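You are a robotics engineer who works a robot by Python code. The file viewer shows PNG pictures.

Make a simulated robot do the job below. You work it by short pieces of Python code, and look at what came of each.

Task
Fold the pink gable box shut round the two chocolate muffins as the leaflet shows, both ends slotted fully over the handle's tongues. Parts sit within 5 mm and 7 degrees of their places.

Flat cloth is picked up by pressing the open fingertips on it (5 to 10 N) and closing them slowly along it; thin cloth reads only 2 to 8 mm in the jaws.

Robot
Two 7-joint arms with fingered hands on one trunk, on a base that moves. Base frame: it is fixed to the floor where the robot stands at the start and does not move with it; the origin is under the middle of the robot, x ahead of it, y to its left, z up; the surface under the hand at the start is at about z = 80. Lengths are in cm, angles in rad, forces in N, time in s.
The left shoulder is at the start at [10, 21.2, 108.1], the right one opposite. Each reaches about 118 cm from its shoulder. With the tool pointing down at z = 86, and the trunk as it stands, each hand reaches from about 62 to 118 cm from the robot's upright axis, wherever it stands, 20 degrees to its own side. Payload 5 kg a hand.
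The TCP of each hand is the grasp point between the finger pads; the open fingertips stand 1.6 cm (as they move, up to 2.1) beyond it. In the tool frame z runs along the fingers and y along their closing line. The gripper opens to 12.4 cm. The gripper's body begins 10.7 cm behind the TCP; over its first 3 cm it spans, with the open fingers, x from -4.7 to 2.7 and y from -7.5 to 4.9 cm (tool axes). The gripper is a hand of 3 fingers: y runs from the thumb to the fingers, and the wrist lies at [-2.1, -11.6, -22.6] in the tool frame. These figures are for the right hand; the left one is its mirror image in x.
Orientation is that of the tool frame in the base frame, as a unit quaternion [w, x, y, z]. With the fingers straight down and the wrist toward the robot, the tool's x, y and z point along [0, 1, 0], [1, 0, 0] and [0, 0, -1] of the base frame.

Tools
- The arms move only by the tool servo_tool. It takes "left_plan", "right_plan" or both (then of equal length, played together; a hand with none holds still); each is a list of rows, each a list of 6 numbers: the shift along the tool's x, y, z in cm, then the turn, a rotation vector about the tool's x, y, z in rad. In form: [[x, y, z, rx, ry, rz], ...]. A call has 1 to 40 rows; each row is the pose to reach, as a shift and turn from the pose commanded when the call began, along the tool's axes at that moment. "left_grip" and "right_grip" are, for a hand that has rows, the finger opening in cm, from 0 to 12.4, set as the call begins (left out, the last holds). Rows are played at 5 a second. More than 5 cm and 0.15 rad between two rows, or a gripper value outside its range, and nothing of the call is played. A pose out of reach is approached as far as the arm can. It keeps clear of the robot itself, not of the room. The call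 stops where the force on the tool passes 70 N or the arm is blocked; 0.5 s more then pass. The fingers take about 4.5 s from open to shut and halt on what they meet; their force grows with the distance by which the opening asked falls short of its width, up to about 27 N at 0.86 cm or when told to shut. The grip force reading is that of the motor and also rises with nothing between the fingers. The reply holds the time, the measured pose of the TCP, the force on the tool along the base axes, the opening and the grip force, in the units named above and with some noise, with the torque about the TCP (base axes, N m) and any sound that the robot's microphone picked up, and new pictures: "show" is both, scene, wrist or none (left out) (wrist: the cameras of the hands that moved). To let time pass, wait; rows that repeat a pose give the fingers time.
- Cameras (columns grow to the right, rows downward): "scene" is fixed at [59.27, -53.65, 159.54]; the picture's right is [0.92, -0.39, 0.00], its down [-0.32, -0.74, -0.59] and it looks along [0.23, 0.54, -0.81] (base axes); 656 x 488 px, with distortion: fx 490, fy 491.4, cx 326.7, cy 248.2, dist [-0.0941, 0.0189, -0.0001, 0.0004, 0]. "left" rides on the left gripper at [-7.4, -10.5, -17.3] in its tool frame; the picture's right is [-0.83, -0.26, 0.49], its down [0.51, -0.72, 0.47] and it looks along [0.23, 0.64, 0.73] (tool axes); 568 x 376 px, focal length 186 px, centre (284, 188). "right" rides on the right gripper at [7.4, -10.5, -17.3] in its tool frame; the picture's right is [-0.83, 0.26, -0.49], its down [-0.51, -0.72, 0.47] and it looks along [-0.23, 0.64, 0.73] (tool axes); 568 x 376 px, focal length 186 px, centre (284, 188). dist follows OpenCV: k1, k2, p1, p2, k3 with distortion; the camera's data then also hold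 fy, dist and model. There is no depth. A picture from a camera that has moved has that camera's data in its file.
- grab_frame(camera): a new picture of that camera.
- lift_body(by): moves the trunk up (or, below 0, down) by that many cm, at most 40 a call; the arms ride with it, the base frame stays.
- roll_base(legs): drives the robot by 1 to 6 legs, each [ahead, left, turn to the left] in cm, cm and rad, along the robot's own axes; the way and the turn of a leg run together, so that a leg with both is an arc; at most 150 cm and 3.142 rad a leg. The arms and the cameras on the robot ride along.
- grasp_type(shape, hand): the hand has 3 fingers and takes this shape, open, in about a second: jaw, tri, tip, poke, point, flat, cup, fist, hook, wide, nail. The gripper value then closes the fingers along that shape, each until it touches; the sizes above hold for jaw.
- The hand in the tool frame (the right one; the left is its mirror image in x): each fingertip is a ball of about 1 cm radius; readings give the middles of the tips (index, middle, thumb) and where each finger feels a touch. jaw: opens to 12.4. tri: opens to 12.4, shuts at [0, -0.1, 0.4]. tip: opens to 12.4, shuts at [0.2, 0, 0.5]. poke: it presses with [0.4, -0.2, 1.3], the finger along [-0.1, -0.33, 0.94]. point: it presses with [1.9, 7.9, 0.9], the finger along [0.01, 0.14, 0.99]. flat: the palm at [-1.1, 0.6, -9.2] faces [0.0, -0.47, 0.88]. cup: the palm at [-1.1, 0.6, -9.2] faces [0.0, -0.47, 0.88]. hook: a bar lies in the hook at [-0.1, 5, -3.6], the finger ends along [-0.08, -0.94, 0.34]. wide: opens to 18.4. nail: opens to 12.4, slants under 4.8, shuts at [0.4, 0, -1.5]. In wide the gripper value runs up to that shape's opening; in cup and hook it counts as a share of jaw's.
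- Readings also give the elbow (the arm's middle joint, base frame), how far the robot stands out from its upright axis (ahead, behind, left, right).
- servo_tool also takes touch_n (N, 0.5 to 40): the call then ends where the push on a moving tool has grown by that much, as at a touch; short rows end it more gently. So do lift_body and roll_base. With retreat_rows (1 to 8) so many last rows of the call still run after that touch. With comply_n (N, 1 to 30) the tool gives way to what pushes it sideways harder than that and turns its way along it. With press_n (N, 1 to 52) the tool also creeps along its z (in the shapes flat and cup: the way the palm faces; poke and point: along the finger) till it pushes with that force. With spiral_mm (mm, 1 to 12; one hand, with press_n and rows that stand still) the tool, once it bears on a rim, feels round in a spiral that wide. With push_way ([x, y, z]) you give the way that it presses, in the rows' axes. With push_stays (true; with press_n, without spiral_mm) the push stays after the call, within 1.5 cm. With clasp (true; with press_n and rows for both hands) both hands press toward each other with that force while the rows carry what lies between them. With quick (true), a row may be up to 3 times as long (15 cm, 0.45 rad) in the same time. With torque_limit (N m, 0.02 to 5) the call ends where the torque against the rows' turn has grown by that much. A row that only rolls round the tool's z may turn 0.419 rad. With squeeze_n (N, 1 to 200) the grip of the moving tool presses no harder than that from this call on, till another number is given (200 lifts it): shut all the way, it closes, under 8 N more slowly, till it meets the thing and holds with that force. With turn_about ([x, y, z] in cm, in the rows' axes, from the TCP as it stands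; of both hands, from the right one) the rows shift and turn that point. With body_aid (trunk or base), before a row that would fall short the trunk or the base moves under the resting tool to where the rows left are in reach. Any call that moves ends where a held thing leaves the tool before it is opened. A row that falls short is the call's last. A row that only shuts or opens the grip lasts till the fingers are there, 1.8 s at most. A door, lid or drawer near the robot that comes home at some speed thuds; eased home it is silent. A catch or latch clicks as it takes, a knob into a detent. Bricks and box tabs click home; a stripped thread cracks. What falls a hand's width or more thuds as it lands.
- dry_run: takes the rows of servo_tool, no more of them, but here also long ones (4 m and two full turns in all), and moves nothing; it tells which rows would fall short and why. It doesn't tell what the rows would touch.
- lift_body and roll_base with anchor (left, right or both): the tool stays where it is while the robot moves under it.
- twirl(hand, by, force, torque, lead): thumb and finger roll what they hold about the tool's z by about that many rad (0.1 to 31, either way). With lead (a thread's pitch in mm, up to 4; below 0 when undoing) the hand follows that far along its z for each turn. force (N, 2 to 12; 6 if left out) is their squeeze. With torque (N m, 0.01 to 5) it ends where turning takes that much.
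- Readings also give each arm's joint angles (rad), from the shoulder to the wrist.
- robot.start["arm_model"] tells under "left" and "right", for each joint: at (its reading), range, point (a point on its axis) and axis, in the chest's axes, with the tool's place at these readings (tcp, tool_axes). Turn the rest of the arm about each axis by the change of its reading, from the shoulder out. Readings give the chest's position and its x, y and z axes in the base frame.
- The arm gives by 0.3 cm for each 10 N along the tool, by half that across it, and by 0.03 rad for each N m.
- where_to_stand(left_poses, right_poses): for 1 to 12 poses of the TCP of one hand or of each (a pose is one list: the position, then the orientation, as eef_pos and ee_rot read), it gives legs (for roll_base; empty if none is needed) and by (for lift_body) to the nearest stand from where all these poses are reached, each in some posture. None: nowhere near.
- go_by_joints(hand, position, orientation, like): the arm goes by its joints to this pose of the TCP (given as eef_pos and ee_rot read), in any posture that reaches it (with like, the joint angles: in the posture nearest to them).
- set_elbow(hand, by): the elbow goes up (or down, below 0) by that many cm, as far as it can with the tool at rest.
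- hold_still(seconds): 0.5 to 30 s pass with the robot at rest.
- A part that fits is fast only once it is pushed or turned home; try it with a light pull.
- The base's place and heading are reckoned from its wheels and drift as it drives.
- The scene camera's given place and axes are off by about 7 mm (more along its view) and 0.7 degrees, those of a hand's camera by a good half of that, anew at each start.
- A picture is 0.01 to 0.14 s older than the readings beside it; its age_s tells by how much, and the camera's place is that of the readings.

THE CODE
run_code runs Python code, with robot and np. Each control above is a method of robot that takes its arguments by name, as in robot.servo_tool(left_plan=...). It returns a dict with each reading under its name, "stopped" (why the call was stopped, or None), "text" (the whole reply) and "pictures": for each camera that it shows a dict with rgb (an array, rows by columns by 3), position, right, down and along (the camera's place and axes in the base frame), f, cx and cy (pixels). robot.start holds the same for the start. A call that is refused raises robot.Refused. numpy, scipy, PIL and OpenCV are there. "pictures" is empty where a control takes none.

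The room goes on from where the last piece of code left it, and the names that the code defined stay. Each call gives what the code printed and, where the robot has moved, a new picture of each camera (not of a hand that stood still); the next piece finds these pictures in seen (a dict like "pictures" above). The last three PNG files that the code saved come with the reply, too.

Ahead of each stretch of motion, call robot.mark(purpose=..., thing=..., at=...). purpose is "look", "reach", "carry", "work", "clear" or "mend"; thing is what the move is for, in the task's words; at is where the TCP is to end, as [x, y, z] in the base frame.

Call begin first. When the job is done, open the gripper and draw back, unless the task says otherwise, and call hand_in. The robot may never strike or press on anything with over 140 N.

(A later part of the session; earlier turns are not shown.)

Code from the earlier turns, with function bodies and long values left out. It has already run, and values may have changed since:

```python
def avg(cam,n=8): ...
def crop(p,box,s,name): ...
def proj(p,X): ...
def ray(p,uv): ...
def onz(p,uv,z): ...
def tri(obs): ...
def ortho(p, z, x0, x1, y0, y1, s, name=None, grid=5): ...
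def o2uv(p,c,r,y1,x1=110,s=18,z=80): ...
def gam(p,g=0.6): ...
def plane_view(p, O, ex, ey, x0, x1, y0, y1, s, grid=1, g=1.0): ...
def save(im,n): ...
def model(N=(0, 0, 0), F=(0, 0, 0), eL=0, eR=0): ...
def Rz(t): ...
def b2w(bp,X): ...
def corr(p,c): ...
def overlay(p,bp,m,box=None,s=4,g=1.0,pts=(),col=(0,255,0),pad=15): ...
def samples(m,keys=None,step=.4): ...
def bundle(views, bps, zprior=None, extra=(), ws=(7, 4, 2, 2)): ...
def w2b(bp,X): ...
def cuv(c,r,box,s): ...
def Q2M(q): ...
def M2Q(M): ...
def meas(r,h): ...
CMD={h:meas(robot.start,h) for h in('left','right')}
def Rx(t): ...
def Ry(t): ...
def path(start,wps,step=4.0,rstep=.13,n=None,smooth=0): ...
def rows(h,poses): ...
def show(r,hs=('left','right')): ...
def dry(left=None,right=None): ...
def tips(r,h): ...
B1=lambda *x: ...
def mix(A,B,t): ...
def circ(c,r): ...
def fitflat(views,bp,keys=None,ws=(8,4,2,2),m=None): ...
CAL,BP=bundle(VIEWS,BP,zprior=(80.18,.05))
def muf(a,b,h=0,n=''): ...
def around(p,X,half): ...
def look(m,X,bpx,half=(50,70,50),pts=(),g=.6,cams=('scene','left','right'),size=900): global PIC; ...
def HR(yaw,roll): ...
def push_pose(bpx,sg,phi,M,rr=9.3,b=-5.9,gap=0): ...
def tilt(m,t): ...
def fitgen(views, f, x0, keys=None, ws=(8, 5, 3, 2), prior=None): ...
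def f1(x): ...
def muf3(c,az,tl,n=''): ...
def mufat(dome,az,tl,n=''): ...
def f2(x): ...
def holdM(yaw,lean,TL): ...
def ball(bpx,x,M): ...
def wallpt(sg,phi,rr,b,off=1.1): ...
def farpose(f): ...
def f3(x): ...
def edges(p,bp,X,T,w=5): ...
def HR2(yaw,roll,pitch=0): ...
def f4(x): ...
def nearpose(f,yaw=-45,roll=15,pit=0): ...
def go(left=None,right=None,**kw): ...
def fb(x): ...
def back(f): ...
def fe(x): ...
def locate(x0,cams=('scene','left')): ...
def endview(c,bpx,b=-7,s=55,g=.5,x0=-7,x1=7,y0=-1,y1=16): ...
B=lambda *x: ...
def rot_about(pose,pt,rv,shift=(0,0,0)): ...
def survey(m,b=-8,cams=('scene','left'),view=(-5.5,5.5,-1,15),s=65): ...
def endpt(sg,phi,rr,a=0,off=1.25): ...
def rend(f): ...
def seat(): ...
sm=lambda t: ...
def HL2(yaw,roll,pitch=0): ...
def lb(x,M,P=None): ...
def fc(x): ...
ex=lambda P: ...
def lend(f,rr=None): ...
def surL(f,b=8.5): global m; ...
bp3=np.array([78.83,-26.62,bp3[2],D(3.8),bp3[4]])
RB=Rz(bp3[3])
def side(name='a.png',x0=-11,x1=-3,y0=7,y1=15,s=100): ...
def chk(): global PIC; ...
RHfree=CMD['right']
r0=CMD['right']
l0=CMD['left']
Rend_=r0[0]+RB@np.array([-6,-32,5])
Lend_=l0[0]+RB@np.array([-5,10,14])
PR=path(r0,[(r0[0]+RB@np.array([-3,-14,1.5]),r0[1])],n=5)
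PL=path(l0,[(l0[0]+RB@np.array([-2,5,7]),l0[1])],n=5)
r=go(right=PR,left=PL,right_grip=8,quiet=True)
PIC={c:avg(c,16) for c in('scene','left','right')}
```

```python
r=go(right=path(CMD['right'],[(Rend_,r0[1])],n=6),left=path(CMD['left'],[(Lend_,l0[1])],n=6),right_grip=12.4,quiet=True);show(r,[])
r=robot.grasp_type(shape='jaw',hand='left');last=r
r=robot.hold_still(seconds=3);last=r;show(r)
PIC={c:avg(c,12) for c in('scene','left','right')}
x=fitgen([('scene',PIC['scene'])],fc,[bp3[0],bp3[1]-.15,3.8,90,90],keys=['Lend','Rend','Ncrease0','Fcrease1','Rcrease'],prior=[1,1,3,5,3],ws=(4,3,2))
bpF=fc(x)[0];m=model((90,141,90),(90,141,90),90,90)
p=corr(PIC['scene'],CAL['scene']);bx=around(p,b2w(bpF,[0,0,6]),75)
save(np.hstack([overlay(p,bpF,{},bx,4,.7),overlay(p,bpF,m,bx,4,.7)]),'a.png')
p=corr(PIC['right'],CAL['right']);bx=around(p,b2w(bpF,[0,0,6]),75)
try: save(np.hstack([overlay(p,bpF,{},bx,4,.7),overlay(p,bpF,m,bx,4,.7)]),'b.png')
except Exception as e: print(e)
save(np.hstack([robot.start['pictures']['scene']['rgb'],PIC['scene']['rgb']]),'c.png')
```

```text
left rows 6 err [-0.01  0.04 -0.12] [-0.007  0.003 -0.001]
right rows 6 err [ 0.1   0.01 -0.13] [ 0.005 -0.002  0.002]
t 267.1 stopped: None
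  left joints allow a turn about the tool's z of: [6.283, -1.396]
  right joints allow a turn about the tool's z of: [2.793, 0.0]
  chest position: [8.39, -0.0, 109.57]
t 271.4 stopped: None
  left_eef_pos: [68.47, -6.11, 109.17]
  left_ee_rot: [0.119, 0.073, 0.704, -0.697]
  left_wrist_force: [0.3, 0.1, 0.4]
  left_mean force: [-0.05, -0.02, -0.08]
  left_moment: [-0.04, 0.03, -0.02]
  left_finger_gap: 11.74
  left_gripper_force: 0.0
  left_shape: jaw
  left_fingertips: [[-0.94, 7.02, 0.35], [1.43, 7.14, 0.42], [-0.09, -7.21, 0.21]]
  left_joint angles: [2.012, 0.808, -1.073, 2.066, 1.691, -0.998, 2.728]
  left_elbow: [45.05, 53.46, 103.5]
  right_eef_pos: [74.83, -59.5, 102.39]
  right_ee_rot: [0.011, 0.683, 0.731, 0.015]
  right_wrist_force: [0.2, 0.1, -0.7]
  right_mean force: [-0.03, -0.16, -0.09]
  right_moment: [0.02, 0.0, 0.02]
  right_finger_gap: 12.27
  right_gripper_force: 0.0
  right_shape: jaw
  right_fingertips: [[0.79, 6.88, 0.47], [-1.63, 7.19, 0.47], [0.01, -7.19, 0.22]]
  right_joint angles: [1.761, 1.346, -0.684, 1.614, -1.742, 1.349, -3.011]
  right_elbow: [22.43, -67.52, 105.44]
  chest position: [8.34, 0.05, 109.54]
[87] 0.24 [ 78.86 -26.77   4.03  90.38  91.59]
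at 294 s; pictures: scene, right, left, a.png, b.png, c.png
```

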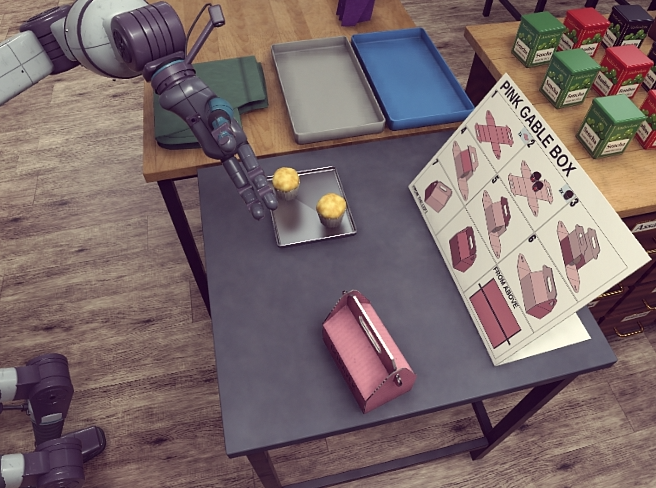

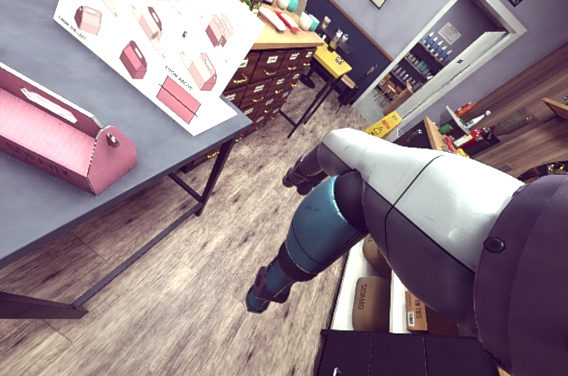

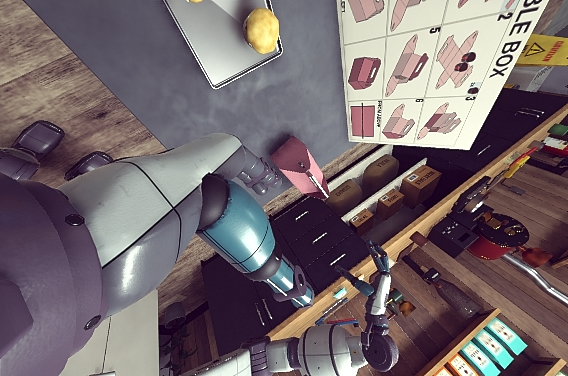

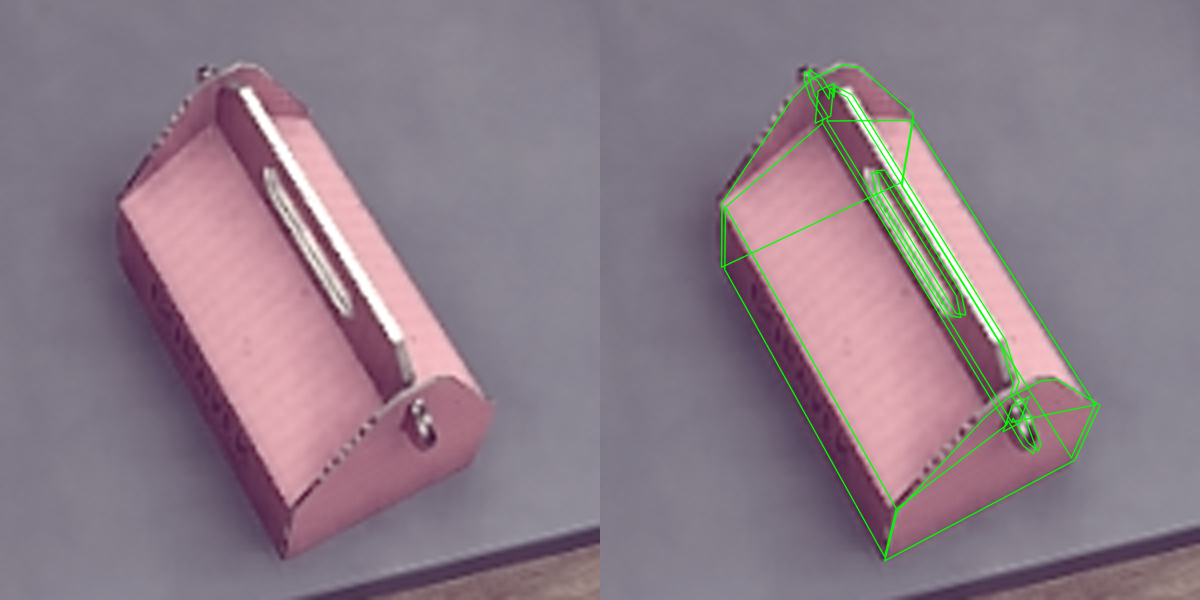

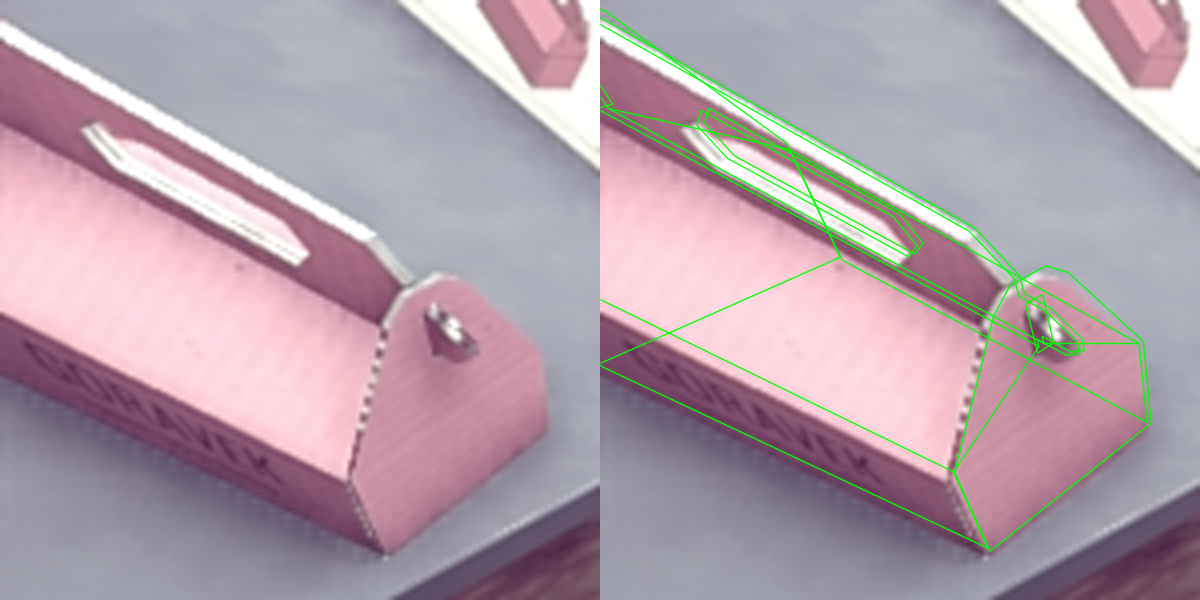

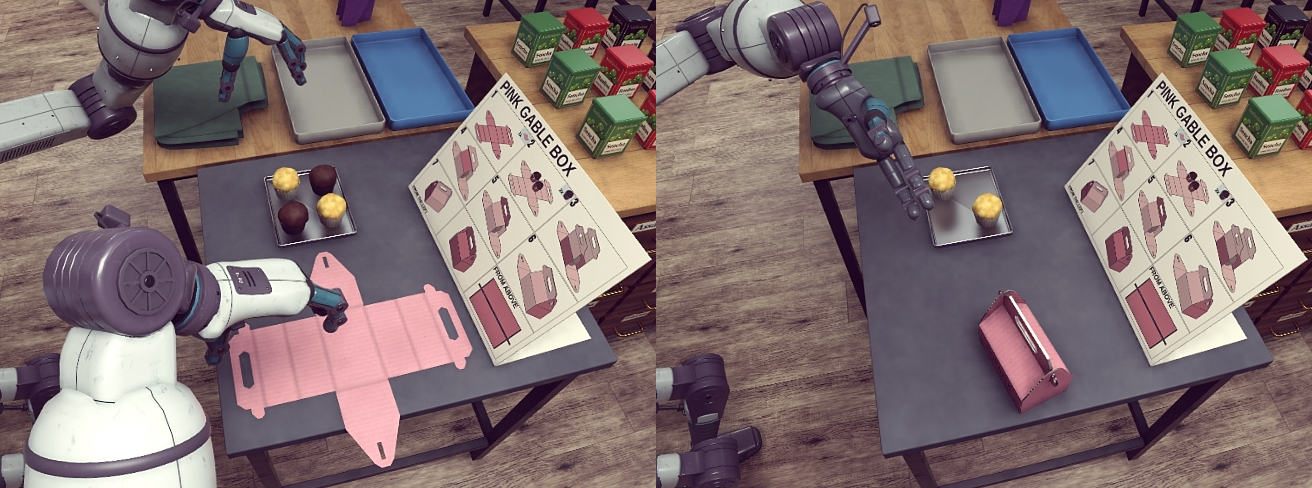

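```python
old=PIC['scene']
for i in range(3):
    g=robot.grab_frame(camera='scene');print(g['text'][:300].replace('\n',' | '))
new=avg('scene',6)
x=fitgen([('scene',new)],fc,[bp3[0],bp3[1]-.15,3.8,90,90],keys=['Lend','Rend','Ncrease0','Fcrease1','Rcrease'],prior=[1,1,3,5,3],ws=(4,3,2))
d=np.abs(new['rgb'].astype(float)-old['rgb']).max(2);print(d[280:420,310:425].max(),d.max())
save(np.clip(d*8,0,255).astype(np.uint8),'a.png')
```

```text
taken
taken
taken
[88] 0.25 [ 78.86 -26.77   4.06  90.39  91.58]
2.0 15.0
at 300 s; pictures: a.png
```

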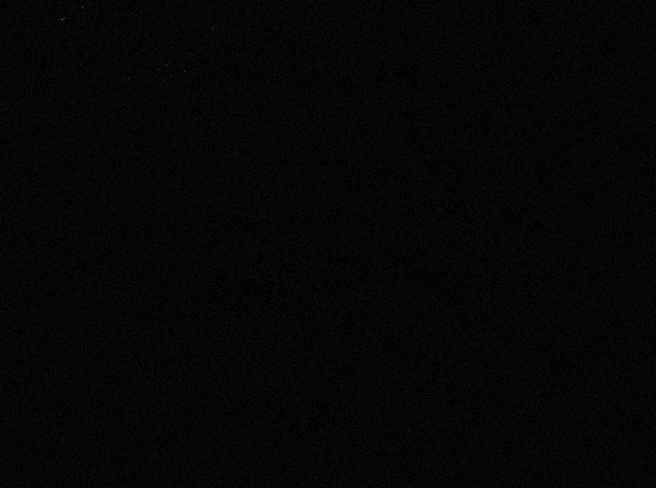

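Request:
hand_in()

```text
Handed in.
```

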